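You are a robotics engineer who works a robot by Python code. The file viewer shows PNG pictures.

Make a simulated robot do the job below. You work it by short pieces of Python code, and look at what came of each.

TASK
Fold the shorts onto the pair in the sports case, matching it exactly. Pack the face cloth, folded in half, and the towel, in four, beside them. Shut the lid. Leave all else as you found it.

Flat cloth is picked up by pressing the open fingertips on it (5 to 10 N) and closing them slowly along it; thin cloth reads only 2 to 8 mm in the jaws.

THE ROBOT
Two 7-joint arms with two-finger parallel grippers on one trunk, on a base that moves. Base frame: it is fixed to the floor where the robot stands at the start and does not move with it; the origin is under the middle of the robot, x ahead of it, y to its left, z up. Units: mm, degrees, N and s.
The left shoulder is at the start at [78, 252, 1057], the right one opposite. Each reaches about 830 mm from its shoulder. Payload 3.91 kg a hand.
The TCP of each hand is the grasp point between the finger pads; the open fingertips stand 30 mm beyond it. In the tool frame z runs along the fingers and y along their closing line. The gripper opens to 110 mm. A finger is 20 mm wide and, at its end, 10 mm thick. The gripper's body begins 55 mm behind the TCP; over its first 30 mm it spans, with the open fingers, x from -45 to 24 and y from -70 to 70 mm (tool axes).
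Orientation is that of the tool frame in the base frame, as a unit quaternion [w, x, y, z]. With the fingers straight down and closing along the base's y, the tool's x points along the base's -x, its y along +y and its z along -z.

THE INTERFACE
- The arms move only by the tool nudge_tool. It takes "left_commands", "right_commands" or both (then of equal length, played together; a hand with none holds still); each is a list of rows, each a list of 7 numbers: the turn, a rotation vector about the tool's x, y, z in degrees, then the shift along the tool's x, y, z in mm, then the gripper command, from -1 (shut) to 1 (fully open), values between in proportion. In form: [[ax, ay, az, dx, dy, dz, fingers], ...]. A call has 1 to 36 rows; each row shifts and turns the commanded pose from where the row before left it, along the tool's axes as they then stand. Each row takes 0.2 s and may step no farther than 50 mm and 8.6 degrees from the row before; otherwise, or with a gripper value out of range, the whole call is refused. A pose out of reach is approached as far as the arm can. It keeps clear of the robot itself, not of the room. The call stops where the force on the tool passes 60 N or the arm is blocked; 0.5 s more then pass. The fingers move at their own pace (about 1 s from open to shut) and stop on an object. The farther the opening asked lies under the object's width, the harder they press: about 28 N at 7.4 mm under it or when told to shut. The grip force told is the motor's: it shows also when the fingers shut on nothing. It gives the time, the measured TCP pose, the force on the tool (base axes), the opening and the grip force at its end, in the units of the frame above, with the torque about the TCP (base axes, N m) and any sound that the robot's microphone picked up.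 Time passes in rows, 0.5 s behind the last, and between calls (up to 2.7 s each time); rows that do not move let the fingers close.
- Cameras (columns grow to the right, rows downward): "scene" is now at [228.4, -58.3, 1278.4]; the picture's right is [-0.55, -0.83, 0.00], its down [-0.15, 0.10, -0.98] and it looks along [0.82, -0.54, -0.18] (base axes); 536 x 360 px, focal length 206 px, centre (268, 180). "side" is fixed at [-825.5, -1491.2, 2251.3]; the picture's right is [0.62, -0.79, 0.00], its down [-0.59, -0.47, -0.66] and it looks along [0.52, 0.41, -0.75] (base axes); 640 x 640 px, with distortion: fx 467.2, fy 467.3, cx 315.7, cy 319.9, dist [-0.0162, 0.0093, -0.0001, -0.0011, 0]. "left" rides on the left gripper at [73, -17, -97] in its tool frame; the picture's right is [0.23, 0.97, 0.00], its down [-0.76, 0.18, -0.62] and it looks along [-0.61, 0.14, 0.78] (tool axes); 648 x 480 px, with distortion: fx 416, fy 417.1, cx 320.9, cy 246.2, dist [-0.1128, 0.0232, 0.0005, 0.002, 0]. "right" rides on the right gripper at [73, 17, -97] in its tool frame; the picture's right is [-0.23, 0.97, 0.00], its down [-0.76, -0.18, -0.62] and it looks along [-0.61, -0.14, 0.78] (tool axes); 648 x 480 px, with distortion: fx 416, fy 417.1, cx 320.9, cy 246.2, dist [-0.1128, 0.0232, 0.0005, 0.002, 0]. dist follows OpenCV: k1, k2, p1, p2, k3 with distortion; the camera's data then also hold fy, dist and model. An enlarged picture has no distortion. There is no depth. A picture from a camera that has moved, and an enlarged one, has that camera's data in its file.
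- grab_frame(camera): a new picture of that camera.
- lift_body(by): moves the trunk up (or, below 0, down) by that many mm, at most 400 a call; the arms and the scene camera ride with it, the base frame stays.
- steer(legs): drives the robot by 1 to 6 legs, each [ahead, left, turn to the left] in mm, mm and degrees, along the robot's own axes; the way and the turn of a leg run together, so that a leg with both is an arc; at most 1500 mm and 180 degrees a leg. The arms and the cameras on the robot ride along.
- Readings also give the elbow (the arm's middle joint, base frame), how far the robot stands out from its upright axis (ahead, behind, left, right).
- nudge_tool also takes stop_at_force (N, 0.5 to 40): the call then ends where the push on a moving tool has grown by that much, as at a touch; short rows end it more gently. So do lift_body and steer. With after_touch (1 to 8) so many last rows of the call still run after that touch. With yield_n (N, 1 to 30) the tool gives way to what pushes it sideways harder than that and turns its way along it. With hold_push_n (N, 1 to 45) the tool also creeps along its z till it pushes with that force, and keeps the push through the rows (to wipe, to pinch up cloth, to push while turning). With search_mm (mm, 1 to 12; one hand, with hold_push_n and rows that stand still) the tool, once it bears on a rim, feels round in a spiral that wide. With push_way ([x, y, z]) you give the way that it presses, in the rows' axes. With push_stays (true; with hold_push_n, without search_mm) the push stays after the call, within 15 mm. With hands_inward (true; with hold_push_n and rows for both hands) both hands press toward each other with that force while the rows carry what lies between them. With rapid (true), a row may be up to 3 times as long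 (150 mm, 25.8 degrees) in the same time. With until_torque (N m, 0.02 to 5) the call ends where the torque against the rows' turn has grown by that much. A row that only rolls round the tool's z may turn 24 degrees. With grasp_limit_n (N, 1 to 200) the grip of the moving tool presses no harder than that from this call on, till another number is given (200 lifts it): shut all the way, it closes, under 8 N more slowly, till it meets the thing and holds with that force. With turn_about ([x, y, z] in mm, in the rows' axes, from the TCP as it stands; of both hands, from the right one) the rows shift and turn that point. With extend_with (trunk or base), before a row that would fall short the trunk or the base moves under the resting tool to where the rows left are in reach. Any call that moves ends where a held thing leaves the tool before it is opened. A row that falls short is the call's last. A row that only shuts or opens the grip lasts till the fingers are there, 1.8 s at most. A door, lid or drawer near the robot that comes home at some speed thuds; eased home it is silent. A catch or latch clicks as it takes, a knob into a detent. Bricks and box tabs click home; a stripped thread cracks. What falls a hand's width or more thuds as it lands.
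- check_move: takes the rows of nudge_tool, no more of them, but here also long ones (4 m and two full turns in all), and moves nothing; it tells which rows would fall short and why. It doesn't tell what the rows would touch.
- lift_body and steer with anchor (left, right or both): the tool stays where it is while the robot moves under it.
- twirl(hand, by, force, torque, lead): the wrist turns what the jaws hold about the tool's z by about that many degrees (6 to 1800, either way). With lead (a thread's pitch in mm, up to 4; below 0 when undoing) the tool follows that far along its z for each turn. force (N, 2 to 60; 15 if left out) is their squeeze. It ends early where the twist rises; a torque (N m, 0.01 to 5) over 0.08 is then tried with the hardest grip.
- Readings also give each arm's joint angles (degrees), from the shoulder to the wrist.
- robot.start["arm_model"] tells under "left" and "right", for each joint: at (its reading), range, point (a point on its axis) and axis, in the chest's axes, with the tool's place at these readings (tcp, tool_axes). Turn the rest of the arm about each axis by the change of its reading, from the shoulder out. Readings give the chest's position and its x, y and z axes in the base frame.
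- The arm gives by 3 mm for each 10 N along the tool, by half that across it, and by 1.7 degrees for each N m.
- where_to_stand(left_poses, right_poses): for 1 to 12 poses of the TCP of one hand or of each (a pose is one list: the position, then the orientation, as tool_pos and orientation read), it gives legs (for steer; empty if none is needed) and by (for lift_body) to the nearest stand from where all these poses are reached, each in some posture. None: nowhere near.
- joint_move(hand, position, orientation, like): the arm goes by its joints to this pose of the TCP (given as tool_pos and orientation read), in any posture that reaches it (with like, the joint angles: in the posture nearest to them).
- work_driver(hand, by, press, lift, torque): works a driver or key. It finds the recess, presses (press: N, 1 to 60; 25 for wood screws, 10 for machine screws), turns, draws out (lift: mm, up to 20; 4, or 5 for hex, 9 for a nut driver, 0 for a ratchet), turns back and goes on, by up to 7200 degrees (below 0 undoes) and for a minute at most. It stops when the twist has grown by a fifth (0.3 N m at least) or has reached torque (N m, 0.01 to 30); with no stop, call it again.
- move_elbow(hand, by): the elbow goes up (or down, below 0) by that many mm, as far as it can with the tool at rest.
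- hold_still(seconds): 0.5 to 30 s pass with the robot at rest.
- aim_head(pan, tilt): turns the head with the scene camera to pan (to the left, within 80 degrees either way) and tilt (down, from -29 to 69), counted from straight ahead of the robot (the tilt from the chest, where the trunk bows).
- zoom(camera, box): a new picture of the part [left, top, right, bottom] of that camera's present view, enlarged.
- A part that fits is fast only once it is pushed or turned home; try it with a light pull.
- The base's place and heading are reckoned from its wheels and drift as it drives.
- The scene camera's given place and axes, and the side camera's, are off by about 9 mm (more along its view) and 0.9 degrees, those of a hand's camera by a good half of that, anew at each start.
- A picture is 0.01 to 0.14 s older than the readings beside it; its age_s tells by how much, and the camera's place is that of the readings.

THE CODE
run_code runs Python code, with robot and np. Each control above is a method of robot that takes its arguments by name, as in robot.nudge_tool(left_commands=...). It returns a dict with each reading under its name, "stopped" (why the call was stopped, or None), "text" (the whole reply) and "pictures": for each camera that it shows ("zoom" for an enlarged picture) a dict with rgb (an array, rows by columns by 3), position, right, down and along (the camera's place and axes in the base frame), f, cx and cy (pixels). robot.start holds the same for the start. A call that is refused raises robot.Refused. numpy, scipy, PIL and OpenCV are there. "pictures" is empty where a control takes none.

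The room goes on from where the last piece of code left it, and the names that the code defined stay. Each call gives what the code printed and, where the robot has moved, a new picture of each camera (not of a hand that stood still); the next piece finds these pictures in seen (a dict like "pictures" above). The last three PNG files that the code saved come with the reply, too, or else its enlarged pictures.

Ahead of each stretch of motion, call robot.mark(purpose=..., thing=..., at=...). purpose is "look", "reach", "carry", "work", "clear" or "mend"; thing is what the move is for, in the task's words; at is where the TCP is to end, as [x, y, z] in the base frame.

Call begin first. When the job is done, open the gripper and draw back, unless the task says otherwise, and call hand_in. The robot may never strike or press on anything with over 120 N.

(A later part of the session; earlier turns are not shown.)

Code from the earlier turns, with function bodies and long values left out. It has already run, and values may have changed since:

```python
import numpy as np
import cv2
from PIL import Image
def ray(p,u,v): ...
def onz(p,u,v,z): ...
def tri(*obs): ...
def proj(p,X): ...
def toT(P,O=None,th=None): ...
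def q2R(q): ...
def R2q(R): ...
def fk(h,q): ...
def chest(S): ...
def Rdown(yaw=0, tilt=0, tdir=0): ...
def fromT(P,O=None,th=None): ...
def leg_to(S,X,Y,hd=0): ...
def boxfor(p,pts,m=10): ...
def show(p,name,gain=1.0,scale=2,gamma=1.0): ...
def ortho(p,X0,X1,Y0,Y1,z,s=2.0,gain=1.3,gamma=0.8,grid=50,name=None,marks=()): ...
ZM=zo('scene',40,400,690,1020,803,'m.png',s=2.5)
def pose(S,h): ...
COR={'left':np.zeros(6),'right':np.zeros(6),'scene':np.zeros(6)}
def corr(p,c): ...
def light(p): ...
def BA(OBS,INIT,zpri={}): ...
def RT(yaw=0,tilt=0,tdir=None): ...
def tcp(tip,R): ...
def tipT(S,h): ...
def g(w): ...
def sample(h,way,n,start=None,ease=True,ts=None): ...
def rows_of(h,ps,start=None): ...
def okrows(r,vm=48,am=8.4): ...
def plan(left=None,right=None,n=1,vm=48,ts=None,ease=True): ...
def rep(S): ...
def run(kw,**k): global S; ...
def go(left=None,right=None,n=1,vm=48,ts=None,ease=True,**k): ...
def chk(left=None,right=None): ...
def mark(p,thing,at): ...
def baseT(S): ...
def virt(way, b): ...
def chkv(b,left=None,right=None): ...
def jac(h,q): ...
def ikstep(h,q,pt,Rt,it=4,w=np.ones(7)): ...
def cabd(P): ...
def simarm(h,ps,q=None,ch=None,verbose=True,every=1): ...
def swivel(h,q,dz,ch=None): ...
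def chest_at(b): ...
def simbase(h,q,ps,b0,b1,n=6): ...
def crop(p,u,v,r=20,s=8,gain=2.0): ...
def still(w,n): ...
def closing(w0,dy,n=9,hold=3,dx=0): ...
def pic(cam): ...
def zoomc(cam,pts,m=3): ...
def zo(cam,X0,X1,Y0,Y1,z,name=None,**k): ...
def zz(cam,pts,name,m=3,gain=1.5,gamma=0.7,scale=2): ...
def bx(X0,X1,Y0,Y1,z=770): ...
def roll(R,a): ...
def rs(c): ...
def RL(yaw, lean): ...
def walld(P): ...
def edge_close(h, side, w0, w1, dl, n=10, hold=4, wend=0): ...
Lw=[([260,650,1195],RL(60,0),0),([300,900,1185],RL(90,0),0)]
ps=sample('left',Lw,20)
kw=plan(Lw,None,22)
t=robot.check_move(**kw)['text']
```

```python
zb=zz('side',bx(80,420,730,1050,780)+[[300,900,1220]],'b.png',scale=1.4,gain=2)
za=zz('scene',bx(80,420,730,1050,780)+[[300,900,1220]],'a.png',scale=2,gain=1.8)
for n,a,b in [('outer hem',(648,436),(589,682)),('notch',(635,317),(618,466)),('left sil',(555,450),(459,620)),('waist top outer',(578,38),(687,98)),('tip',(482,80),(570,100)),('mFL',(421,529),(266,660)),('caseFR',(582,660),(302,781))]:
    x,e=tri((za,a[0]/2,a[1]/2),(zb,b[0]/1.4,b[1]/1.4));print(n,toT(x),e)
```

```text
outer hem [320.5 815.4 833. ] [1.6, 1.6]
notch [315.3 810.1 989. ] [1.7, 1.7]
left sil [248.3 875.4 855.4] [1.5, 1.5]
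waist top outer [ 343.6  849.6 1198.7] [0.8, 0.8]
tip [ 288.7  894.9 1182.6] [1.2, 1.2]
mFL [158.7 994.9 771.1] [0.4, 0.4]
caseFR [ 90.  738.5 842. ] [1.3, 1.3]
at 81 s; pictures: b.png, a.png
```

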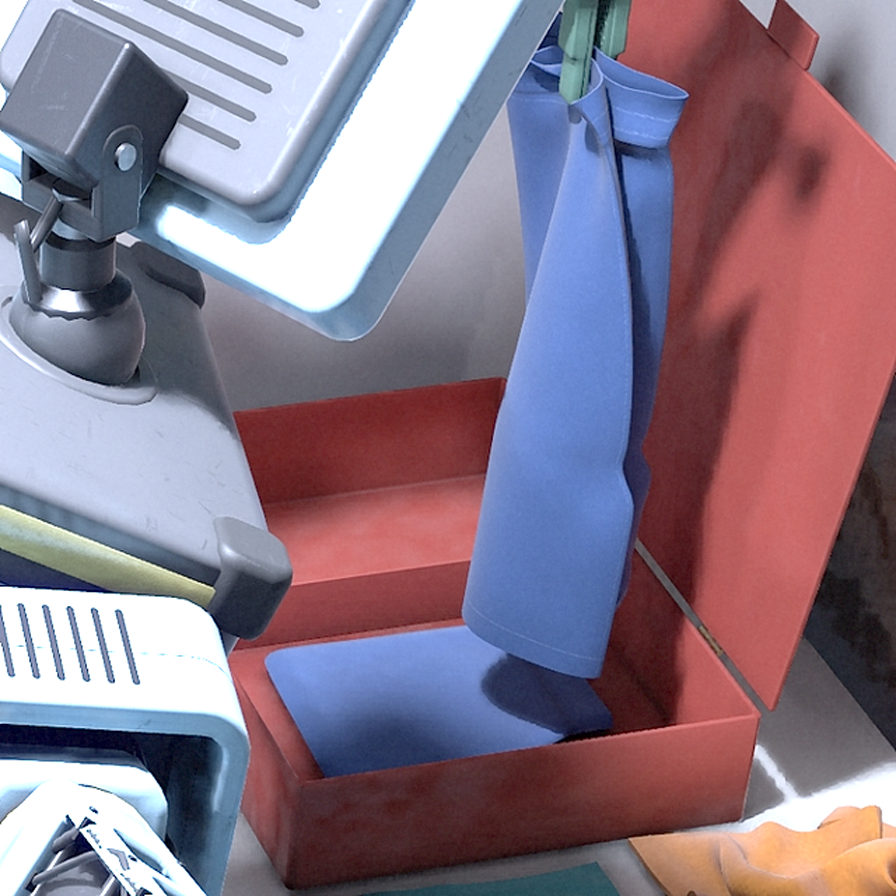

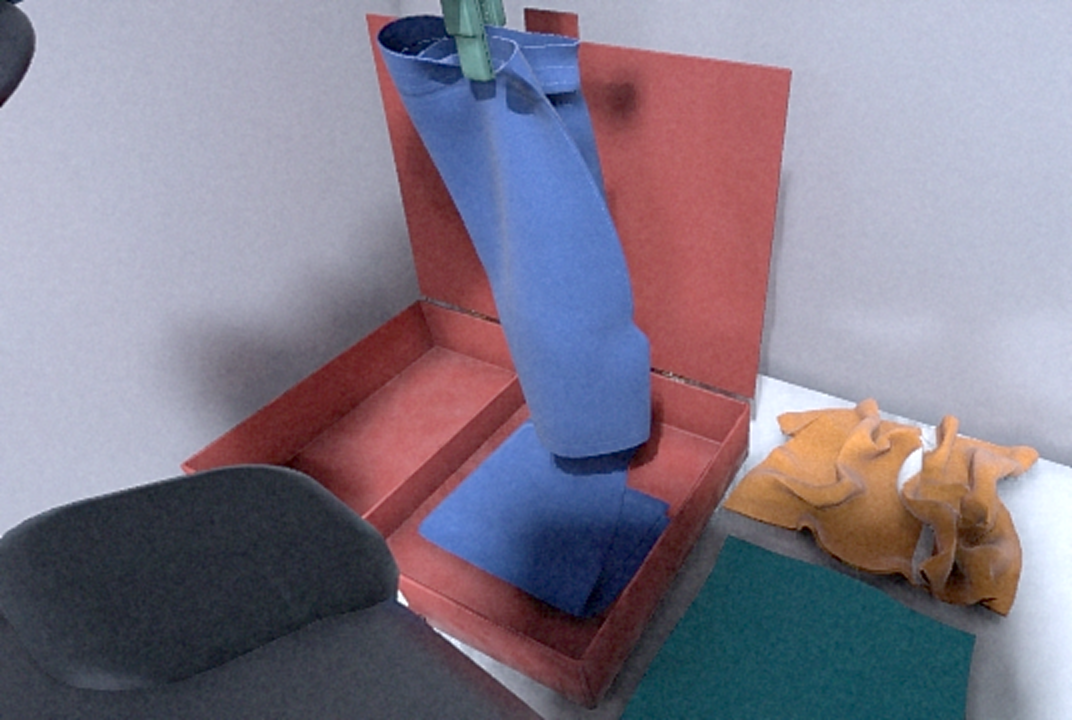

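```python
mark('work','shorts',[130,910,950])
Lw=[([355,890,1150],RL(90,0),0),([345,890,1122],RL(90,3),0),([280,895,1092],RL(90,12),0),([195,903,1030],RL(90,22),0)]
kw=plan(Lw,None,16);t=robot.check_move(**kw)['text'];print(t)
def look2(pts=bx(60,420,730,1050,780)+[[200,900,1060]]):
    global za,zb
    zb=zz('side',pts,'b.png',scale=1.4,gain=2);za=zz('scene',pts,'a.png',scale=2,gain=1.8)
if 'every row' in t:
    run(kw);look2()
```

```text
every row is in reach
t 84.9 stopped None
left tip [ 193.6  903.1 1030.6] z [0.37, -0.0, -0.93] x [-0.0, -1.0, 0.0] w 6.2 gf 20.9 F [-0.8 -0.1 -1. ] elb [-115.6 1090.7 1141.9] q [143.9, 98.9, -100.1, 132.6, -95.5, 90.7, -47.3]
right tip [  5.3  80.1 849.9] z [0.33, -0.08, -0.94] x [-0.91, 0.24, -0.34] w 46.1 gf 0.0 F [ 0.1 -0.   0. ] elb [-258.6  -60.7 1239. ] q [18.0, 107.2, -28.3, 143.4, -132.5, 48.1, -104.0]
["left joints allow a turn about the tool's z of: [120.0, -220.0]", 'stops so far: 1']
at 86 s; pictures: scene, left, side, b.png, a.png
```

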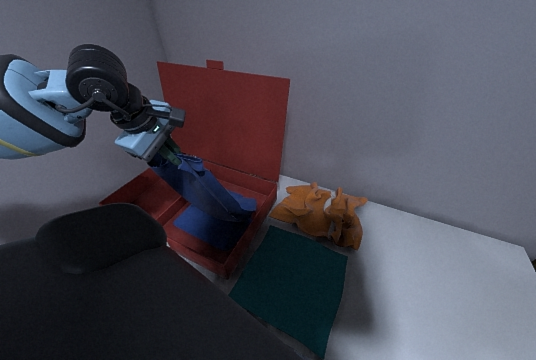

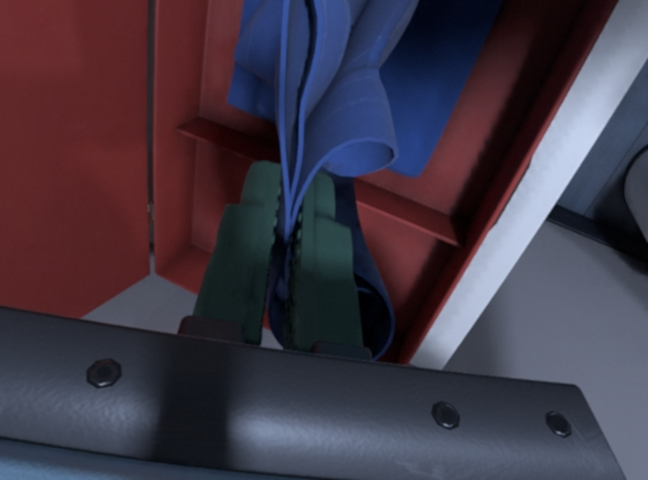

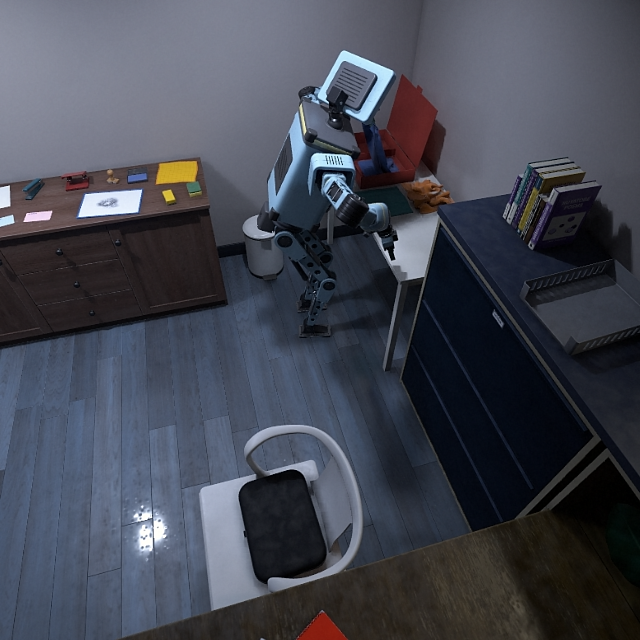

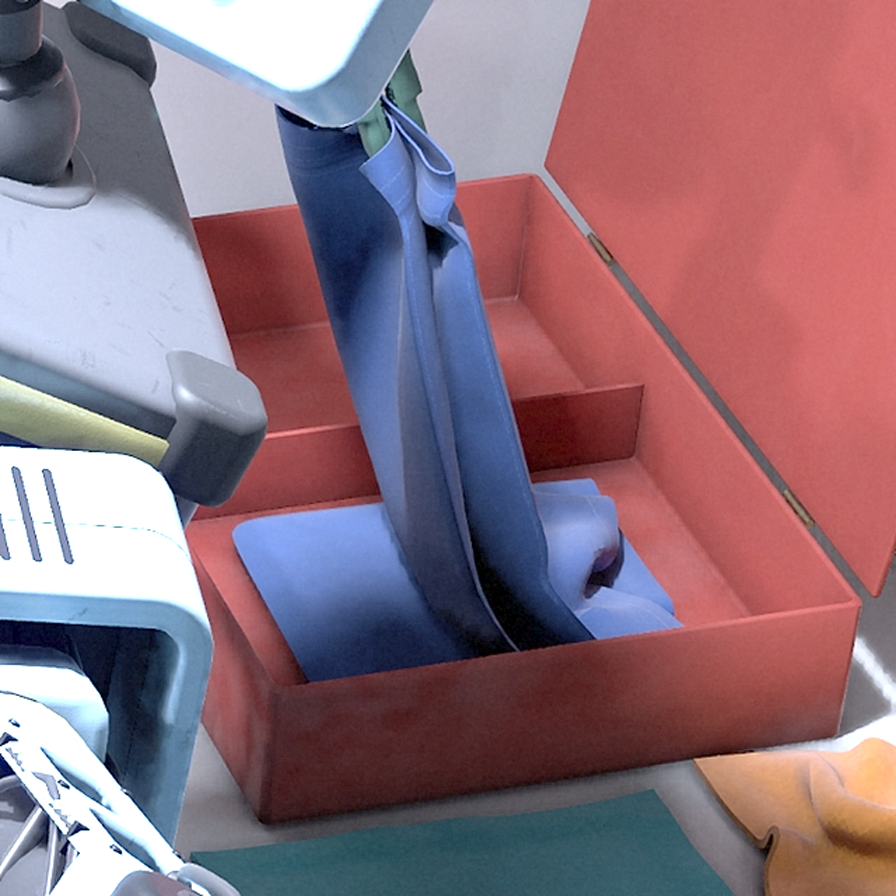

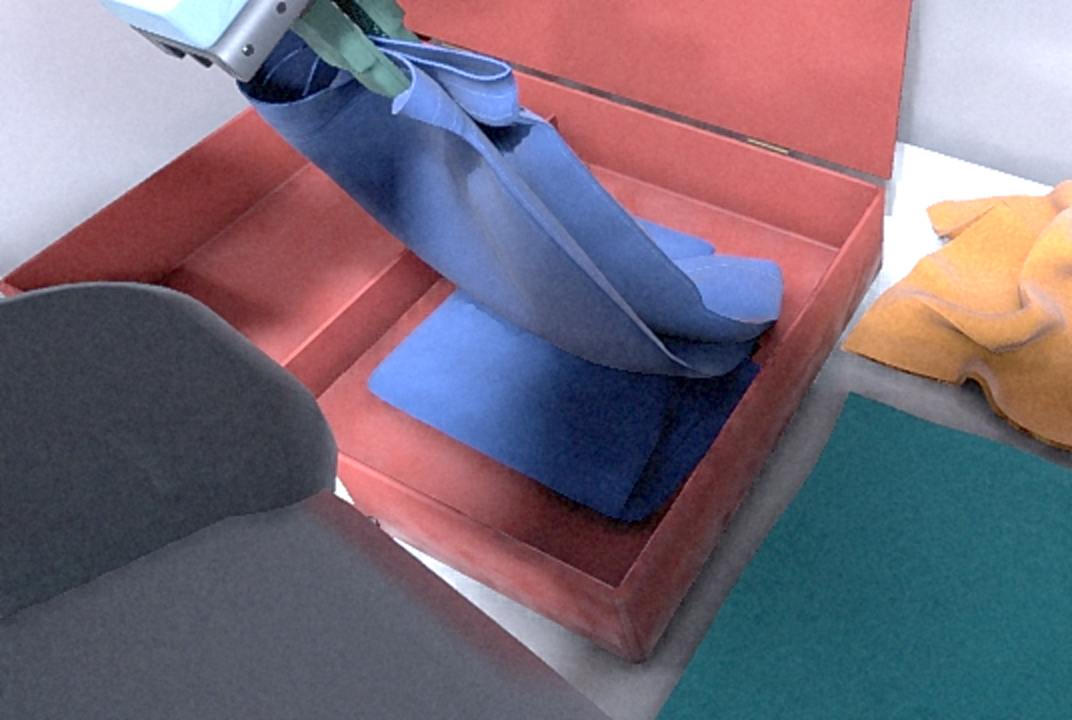

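```python
Lw=[([150,907,990],RL(90,22),0),([110,911,945],RL(90,20),0)]
kw=plan(Lw,None,8);t=robot.check_move(**kw)['text'];print(t)
simarm('left',sample('left',Lw,8),every=8)
if 'every row' in t:
    run(kw);look2(bx(60,420,730,1050,780)+[[110,900,980]])
```

```text
left hand would fall short: row 6, 7, 8 (row 6: joint 4 at its end (1 is at the shoulder); short by 7.0 mm and 0.0 degrees; the last pose is in reach with the trunk moved by 50.0 mm; with extend_with the robot looks for a place from which the rows are in reach)
0 elb [-123.9 1091.9 1137.3] cab 829 err 0 [ 144.  101. -100.  134.  -96.   90.  -47.]
7 elb [-208.9 1084.7 1100.5] cab 829 err 12 [ 138.  116. -108.  143. -104.   85.  -53.]
at 86 s; pictures: scene, side
```

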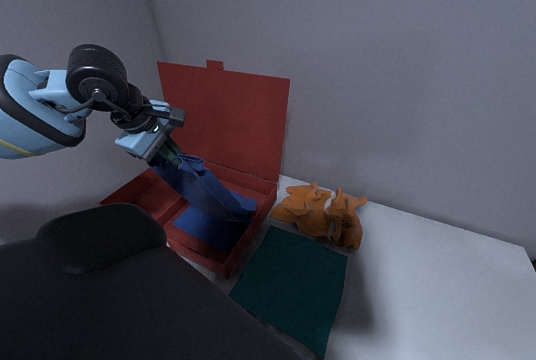

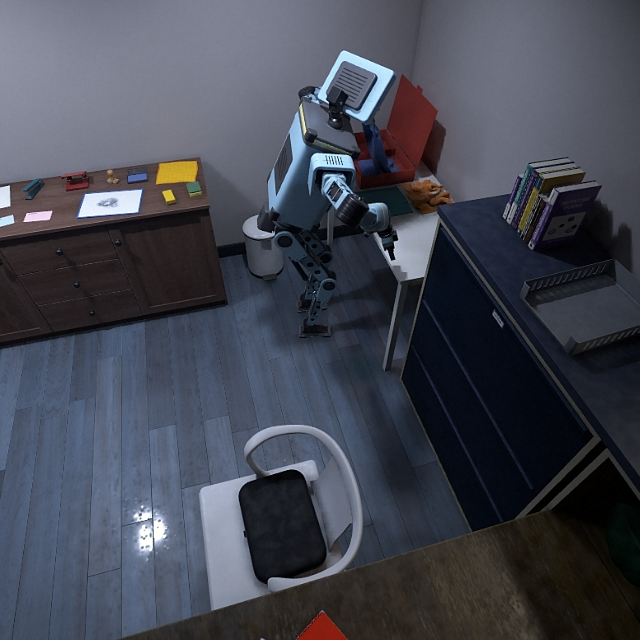

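```python
Lw=[([150,907,990],RL(90,14),0),([110,911,945],RL(90,5),0)]
kw=plan(Lw,None,8);t=robot.check_move(**kw)['text'];print(t)
if 'every row' in t:
    run(kw);look2(bx(60,420,730,1050,780)+[[110,900,980]])
```

```text
every row is in reach
t 87.9 stopped None
left tip [110.9 911.4 944.8] z [0.09, 0.0, -1.0] x [0.01, -1.0, -0.0] w 6.2 gf 20.8 F [-0.2 -0.1 -0.6] elb [-154.8 1091.4 1119. ] q [140.9, 106.3, -110.5, 137.5, -95.0, 94.9, -48.0]
right tip [  5.3  80.1 849.7] z [0.33, -0.08, -0.94] x [-0.91, 0.24, -0.34] w 46.1 gf 0.1 F [0.1 0.1 0. ] elb [-259.4  -61.2 1237.9] q [17.9, 107.0, -28.3, 143.4, -132.6, 48.2, -104.0]
["left joints allow a turn about the tool's z of: [120.0, -220.0]", 'stops so far: 1']
at 88 s; pictures: scene, left, side, b.png, a.png
```

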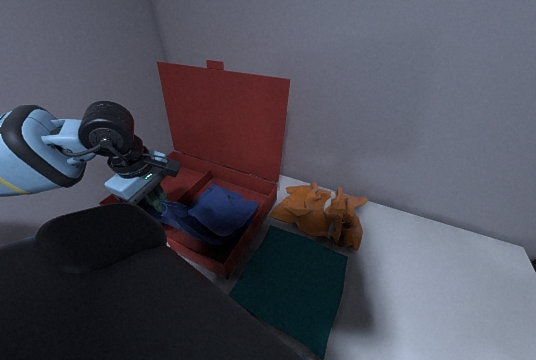

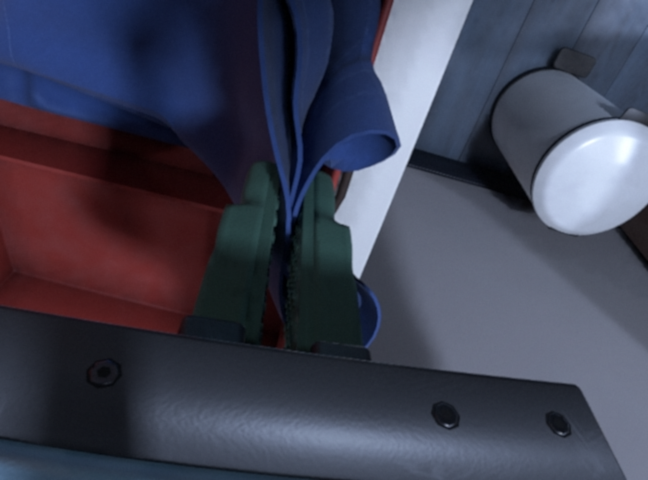

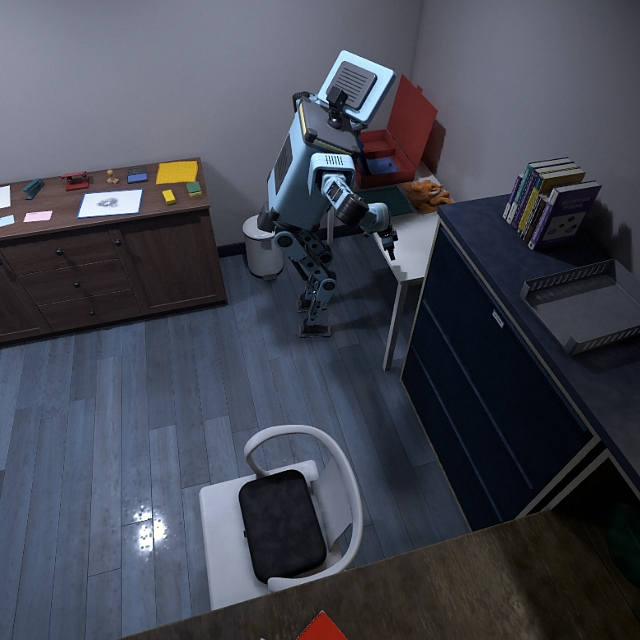

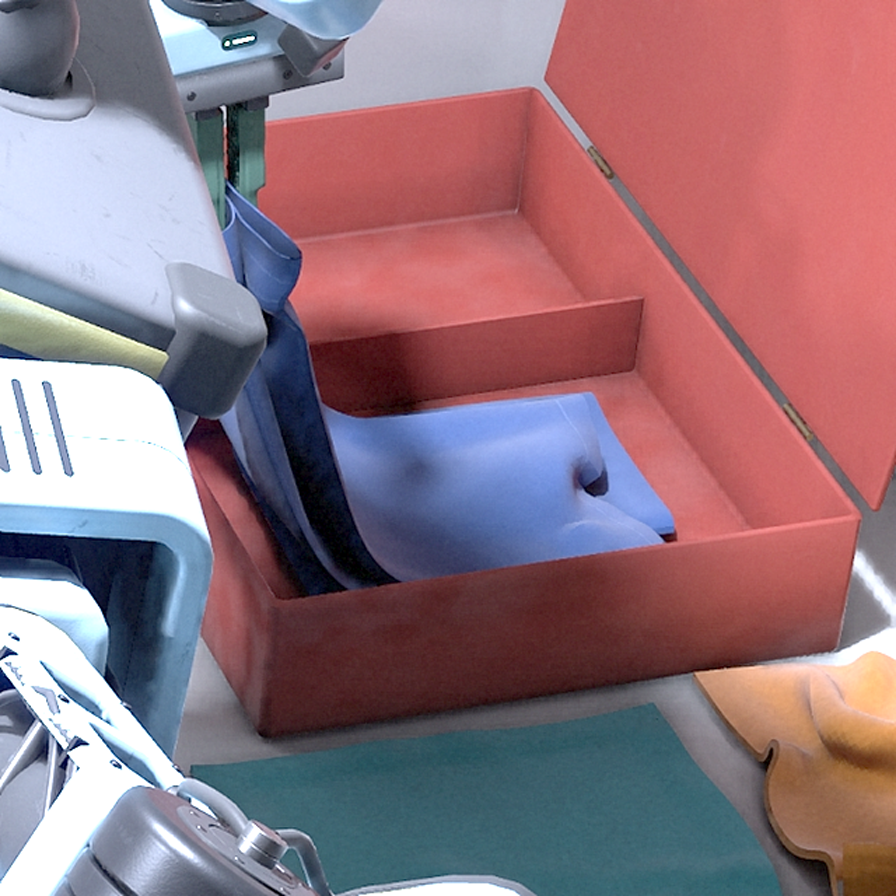

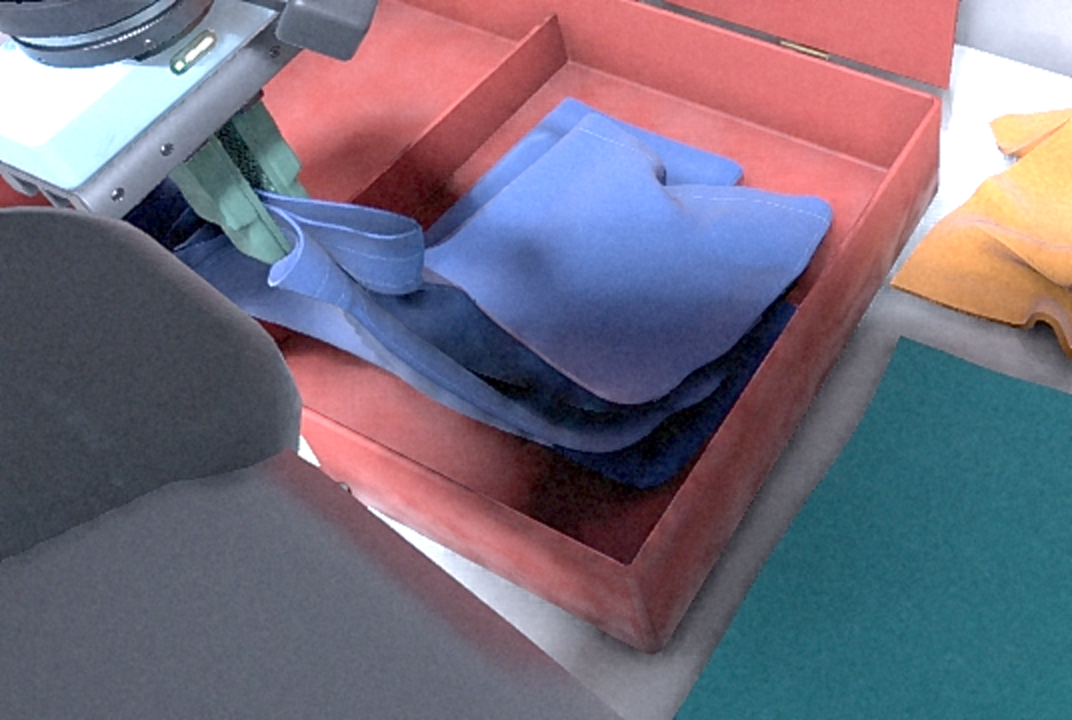

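```python
ZMc=corr(ZM,COR['scene'])
MOD=np.array([toT(onz(ZMc,*proj(ZM,fromT([400-v/2.5,1020-u/2.5,803]))[0],772)) for u,v in[(137,107),(475,122),(481,200),(514,272),(649,276),(652,314),(672,314),(660,590),(612,632),(150,617),(120,585)]])
print(MOD)
def ov(p,z,name,X0=60,X1=420,Y0=720,Y1=1030,s=2.8,gain=1.8):
    im=ortho(p,X0,X1,Y0,Y1,z,s=s,gain=gain)
    cv2.polylines(im,[np.int32(np.stack([(Y1-MOD[:,1])*s,(X1-MOD[:,0])*s],1))],True,(0,255,0),1)
    Image.fromarray(im).save(name)
ov(za,780,'a.png');ov(zb,780,'b.png')
```

```text
[[366.2 991.8 772. ]
 [359.7 849.2 772. ]
 [327.1 846.7 772. ]
 [297.  832.8 772. ]
 [295.3 775.9 772. ]
 [279.4 774.7 772. ]
 [279.4 766.3 772. ]
 [163.8 771.4 772. ]
 [146.1 791.6 772. ]
 [152.2 987.1 772. ]
 [165.6 999.7 772. ]]
at 88 s; pictures: a.png, b.png
```

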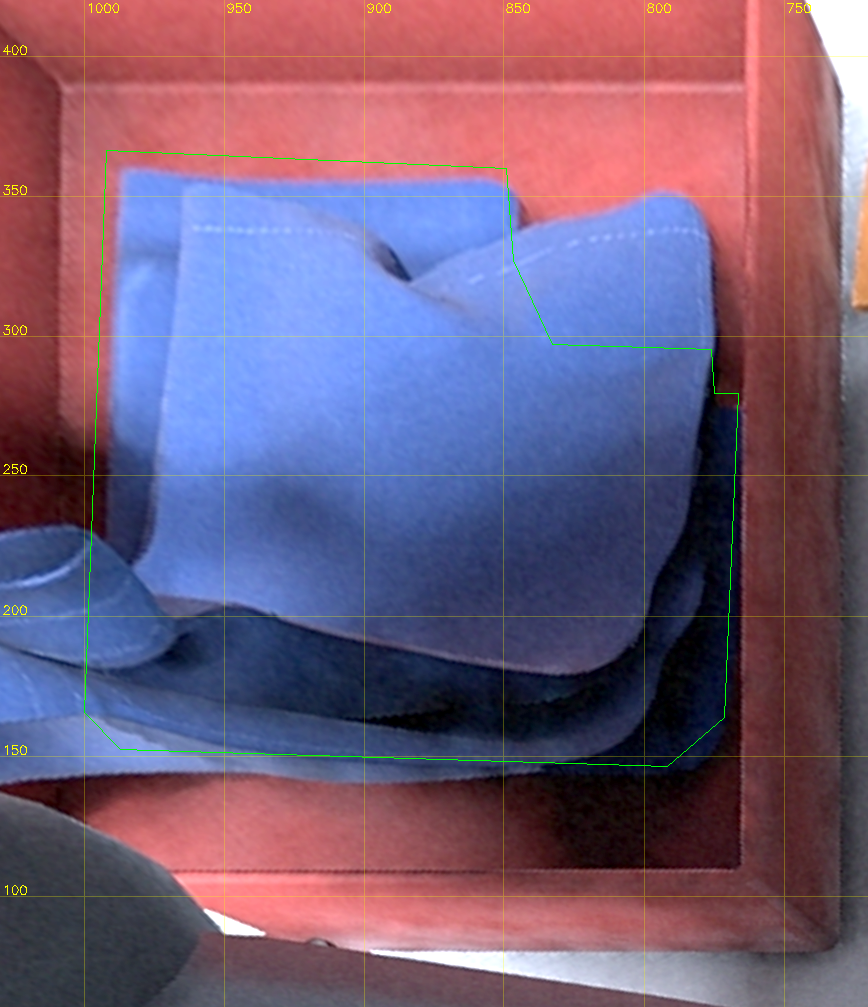

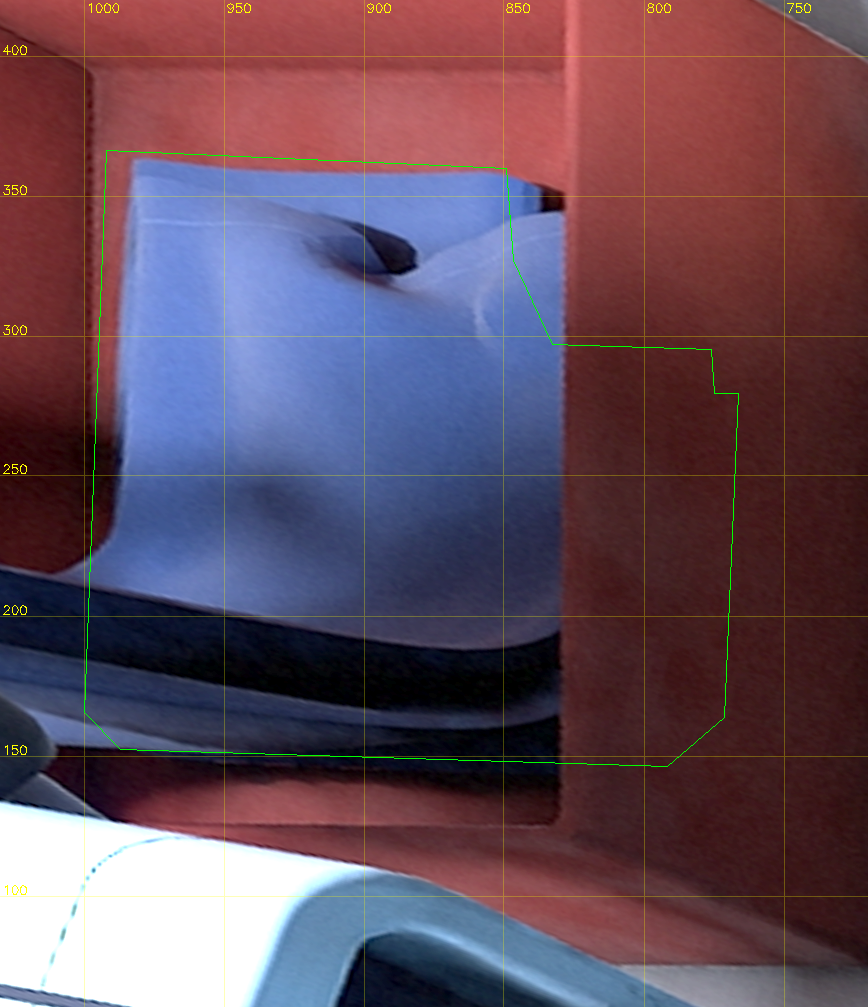

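```python
Lw=[([52,911,938],RL(90,-13),0)]
kw=plan(Lw,None,8);t=robot.check_move(**kw)['text'];print(t)
if 'every row' in t:
    run(kw);look2(bx(60,420,730,1050,780)+[[110,900,900]]);ov(za,780,'c.png')
```

```text
every row is in reach
t 89.9 stopped None
left tip [ 52.8 911.  938.2] z [-0.23, 0.0, -0.97] x [0.0, -1.0, -0.0] w 6.2 gf 20.5 F [ 0.7  0.1 -0.9] elb [-145.4 1092.3 1128.8] q [136.1, 104.1, -109.4, 135.4, -83.6, 104.4, -46.7]
right tip [  5.5  80.  849.8] z [0.33, -0.08, -0.94] x [-0.91, 0.24, -0.34] w 46.1 gf 0.1 F [ 0.1 -0.   0.1] elb [-259.4  -61.2 1237.9] q [17.9, 107.0, -28.3, 143.4, -132.6, 48.2, -104.0]
["left joints allow a turn about the tool's z of: [120.0, -220.0]", 'stops so far: 1']
at 90 s; pictures: scene, left, side, b.png, a.png, c.png
```

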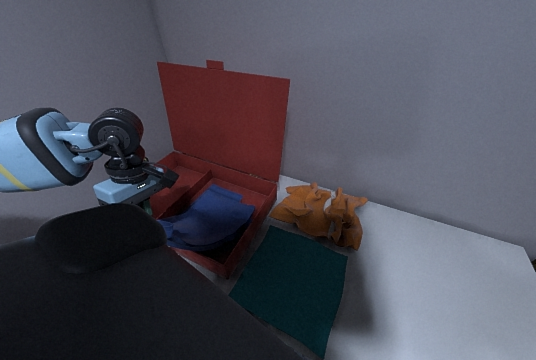

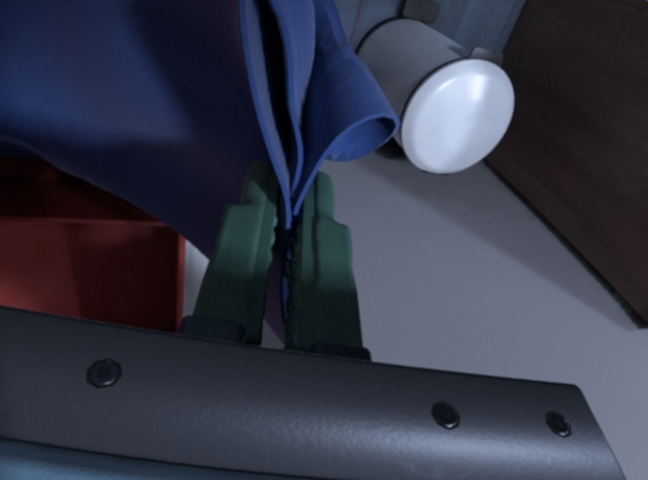

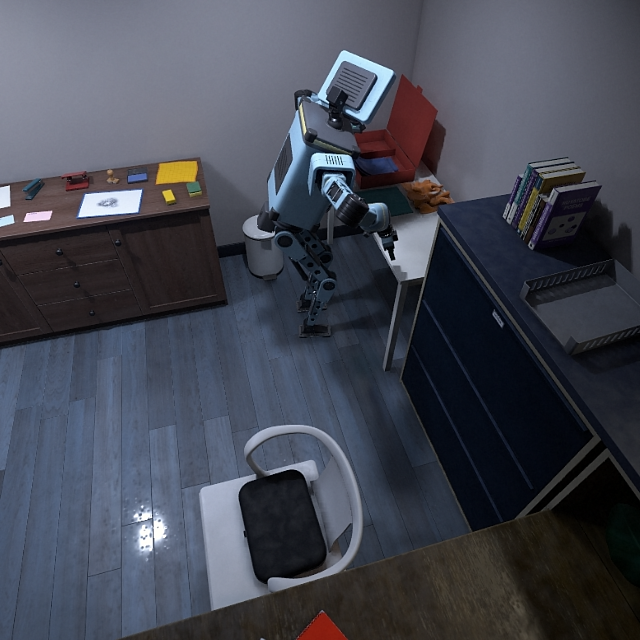

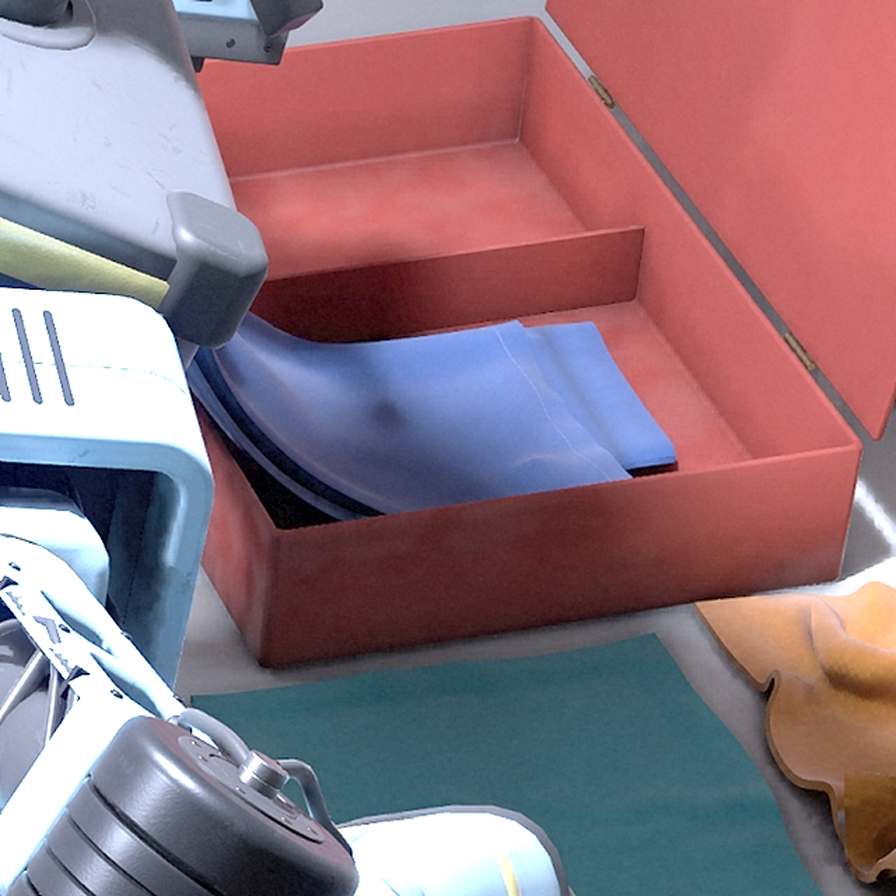

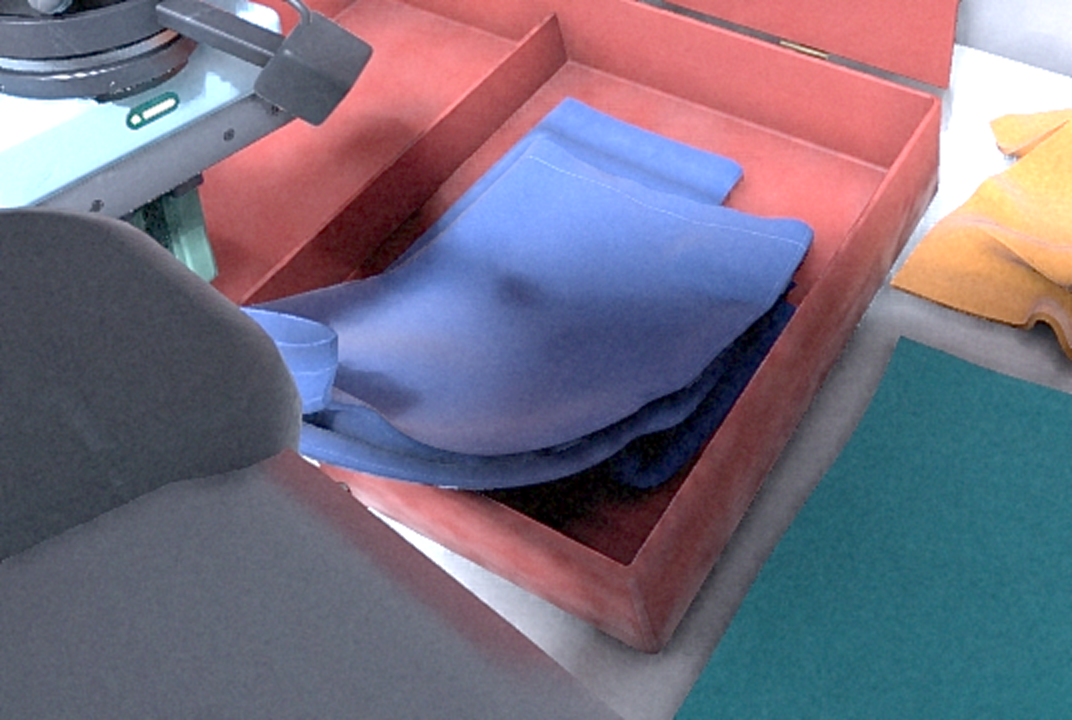

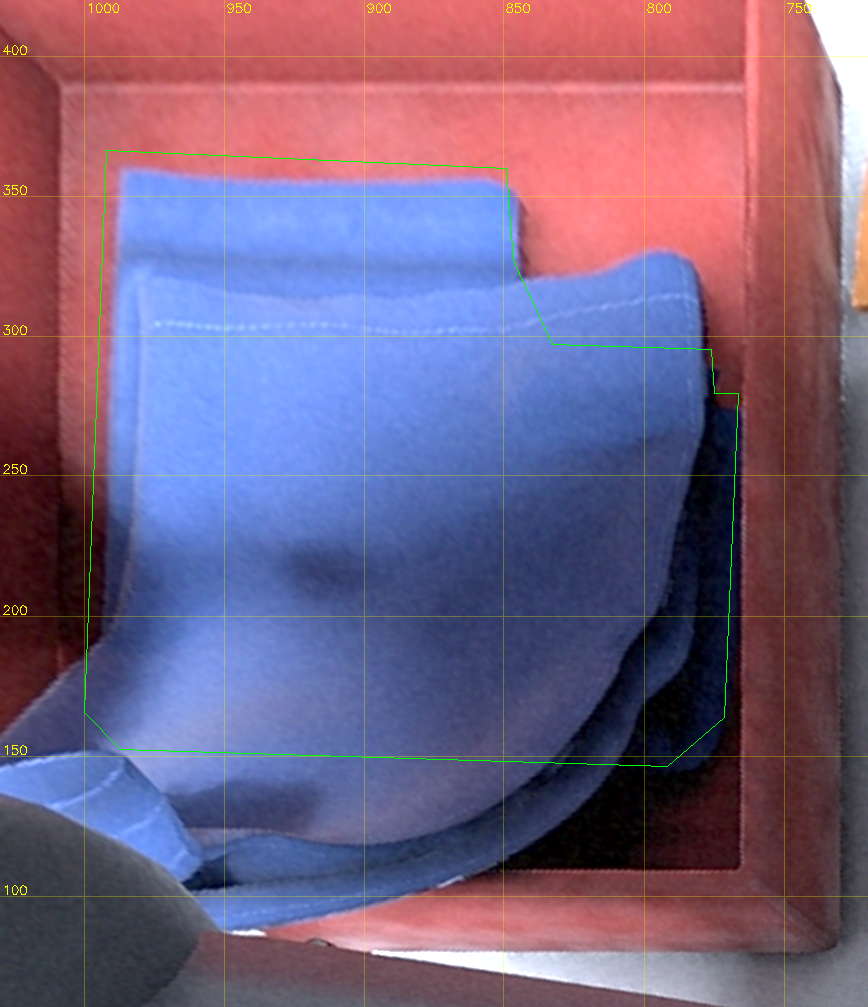

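```python
Lw=[([18,896,928],RL(90,-22),0)]
kw=plan(Lw,None,5);t=robot.check_move(**kw)['text'];print(t)
if 'every row' in t:
    run(kw);look2(bx(60,420,730,1050,780)+[[110,900,900]]);ov(za,780,'c.png')
```

```text
every row is in reach
t 91.2 stopped None
left tip [ 17.6 896.1 927.9] z [-0.37, 0.0, -0.93] x [-0.0, -1.0, -0.0] w 6.2 gf 20.5 F [ 0.4  0.1 -0.7] elb [-139.1 1091.8 1130.2] q [135.2, 102.9, -113.4, 137.3, -79.7, 106.3, -42.5]
right tip [  5.5  80.  849.8] z [0.33, -0.08, -0.94] x [-0.91, 0.24, -0.34] w 46.1 gf 0.1 F [-0.1 -0.1  0.1] elb [-258.4  -60.4 1238.9] q [18.0, 107.3, -28.3, 143.5, -132.5, 48.1, -103.9]
["left joints allow a turn about the tool's z of: [130.0, -210.0]", 'stops so far: 1']
at 91 s; pictures: scene, left, side, b.png, a.png, c.png
```

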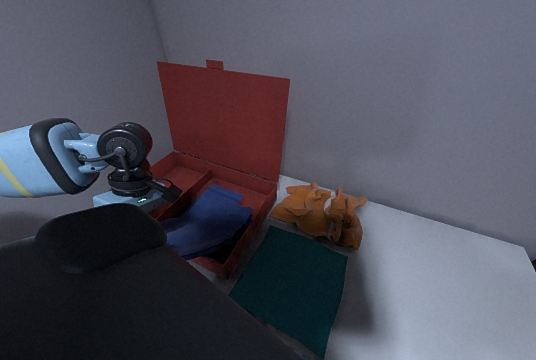

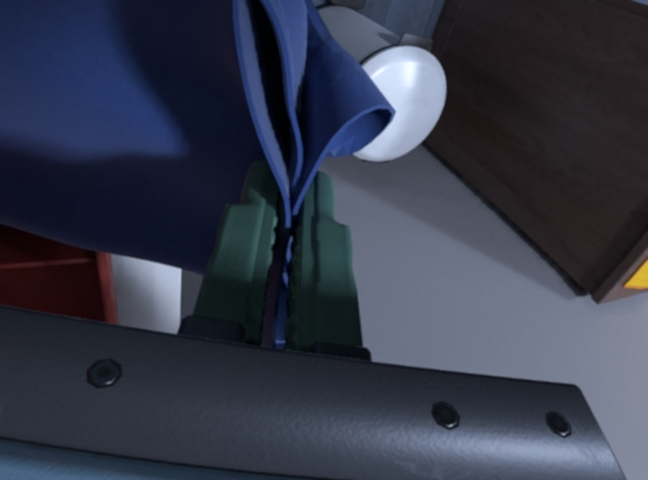

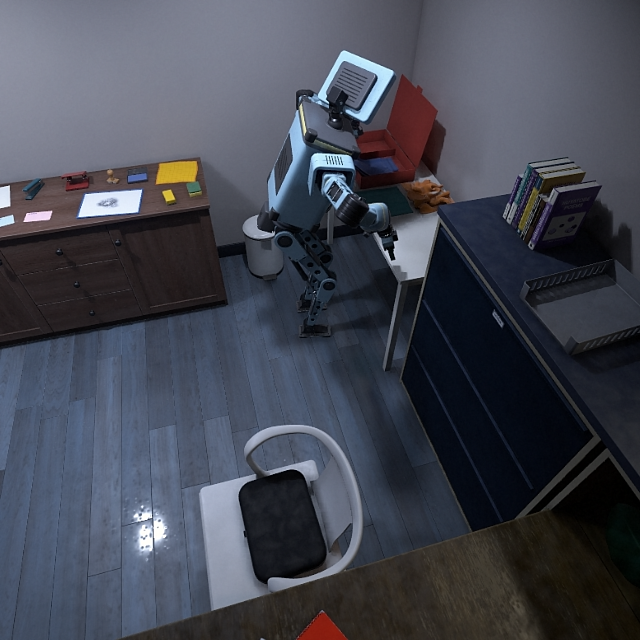

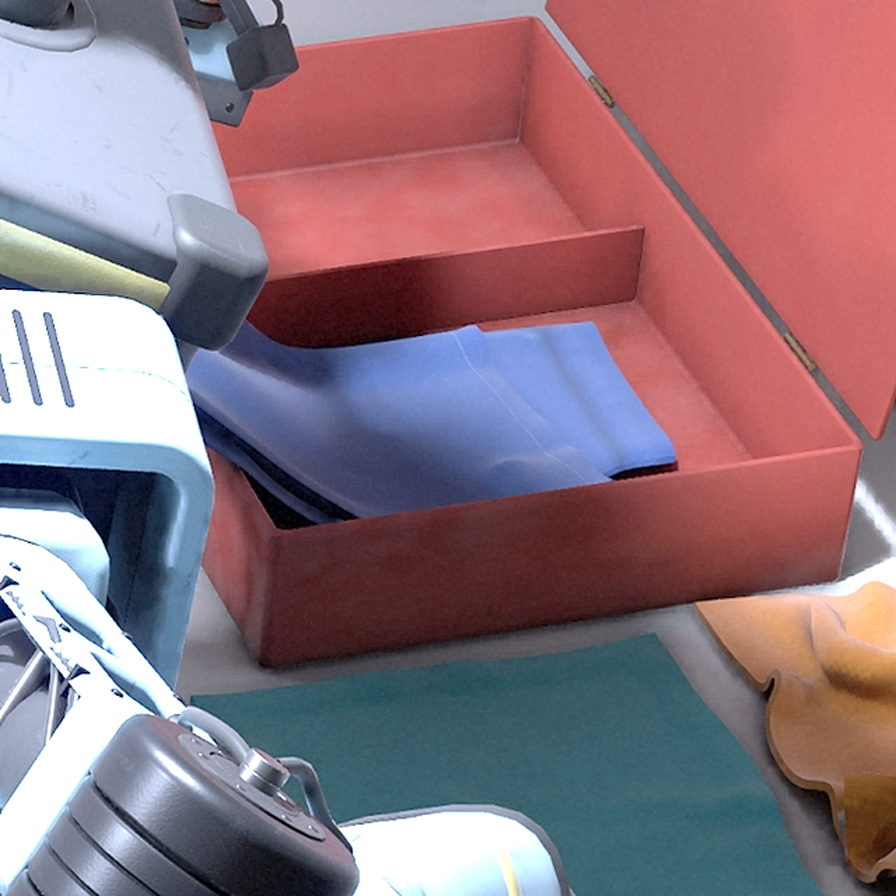

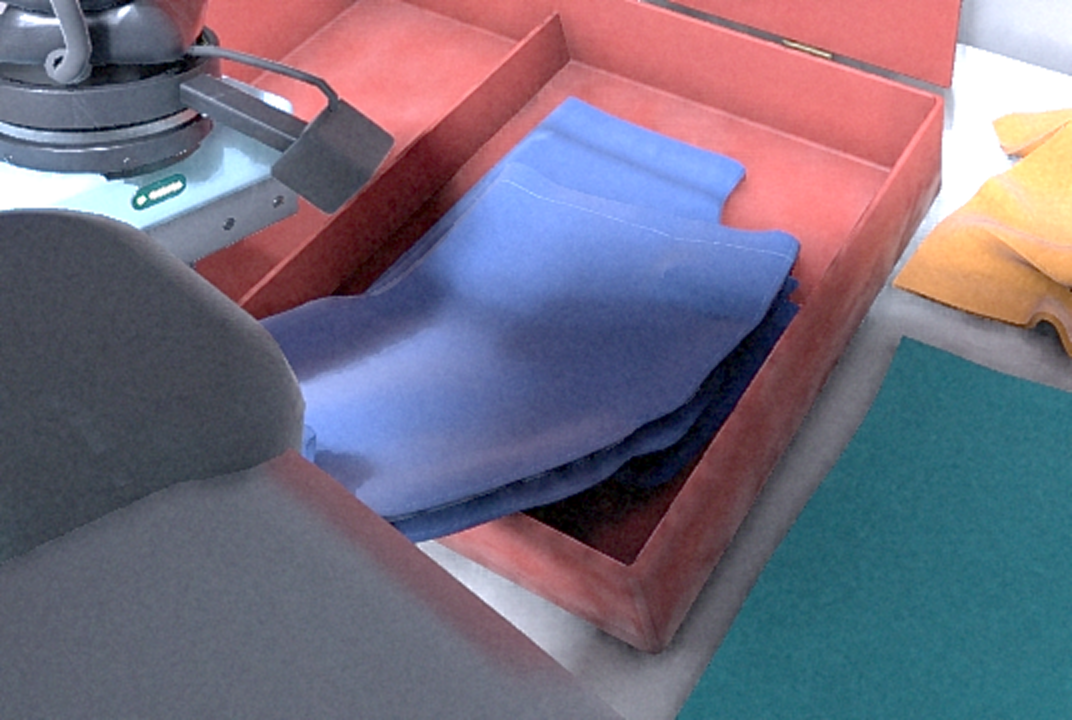

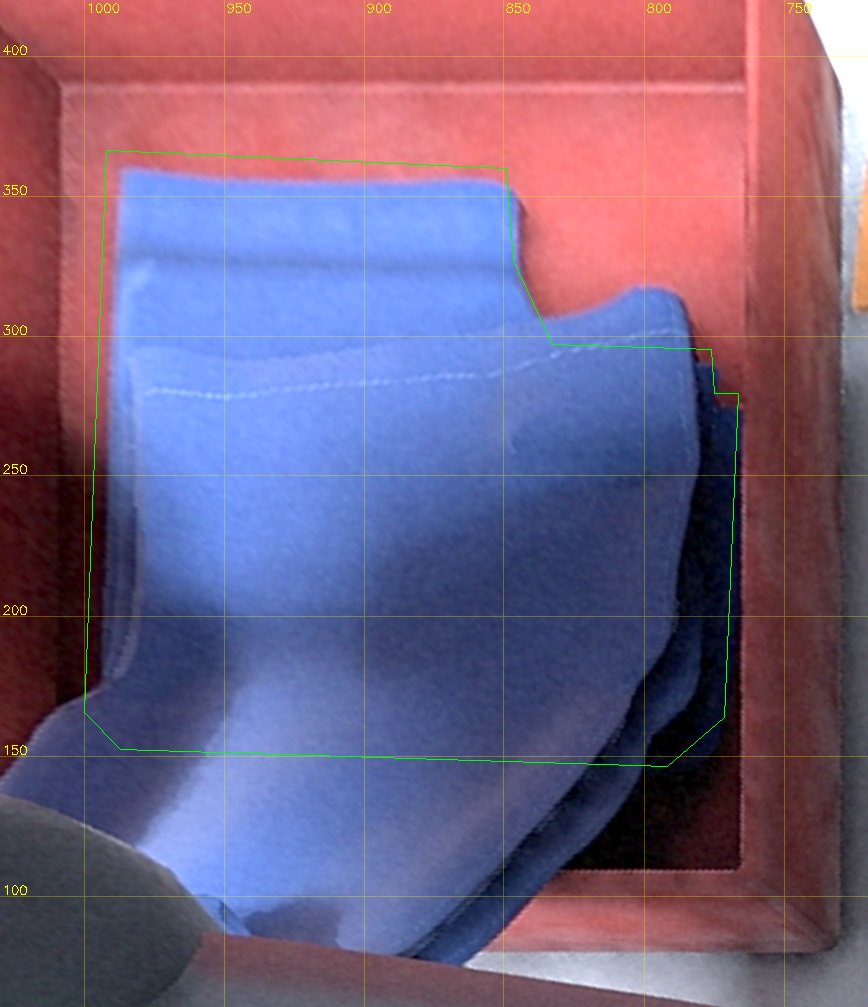

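```python
mark('work','shorts',[315,911,803])
Lw=[([6,898,924],RL(85,-25),0),([70,905,950],RL(88,-12),0),([150,910,955],RL(90,-8),0),([245,911,900],RL(90,-9),0),([305,911,825],RL(90,-9),0)]
kw=plan(Lw,None,20,ts=[0,0.5,2,3.6,5.6,7.6]);t=robot.check_move(**kw)['text'];print(t)
simarm('left',sample('left',Lw,20),every=5)
if 'every row' in t:
    run(kw);look2(bx(60,420,730,1050,780)+[[310,900,900]]);ov(za,790,'c.png')
```

```text
every row is in reach
0 elb [-139.7 1092.3 1129.6] cab 829 err 0 [ 135.  103. -114.  138.  -80.  107.  -44.]
5 elb [-127.7 1091.9 1133.4] cab 829 err 0 [ 139.  101. -110.  134.  -82.  105.  -47.]
10 elb [ -46.9 1075.8 1167.2] cab 829 err 0 [ 137.   86. -113.  114.  -83.   96.  -52.]
15 elb [  33.7 1035.1 1173.9] cab 829 err 0 [ 127.   70. -117.   92.  -82.   82.  -61.]
19 elb [  70.  1006.8 1158.5] cab 829 err 0 [ 120.   62. -118.   80.  -79.   75.  -66.]
t 95.7 stopped None
left tip [304.1 910.1 824.7] z [-0.16, -0.0, -0.99] x [-0.01, -1.0, 0.0] w 6.2 gf 20.8 F [-0.6  0.1 -0.2] elb [  70.4 1006.1 1158.9] q [119.6, 61.9, -118.1, 79.8, -79.0, 75.3, -66.1]
right tip [  5.5  79.9 849.7] z [0.33, -0.08, -0.94] x [-0.91, 0.24, -0.34] w 46.1 gf 0.0 F [ 0.2 -0.1  0.1] elb [-258.4  -60.4 1238.9] q [17.9, 107.3, -28.2, 143.4, -132.6, 48.0, -103.9]
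["left joints allow a turn about the tool's z of: [100.0, -240.0]", 'stops so far: 1']
at 96 s; pictures: scene, left, side, b.png, a.png, c.png
```

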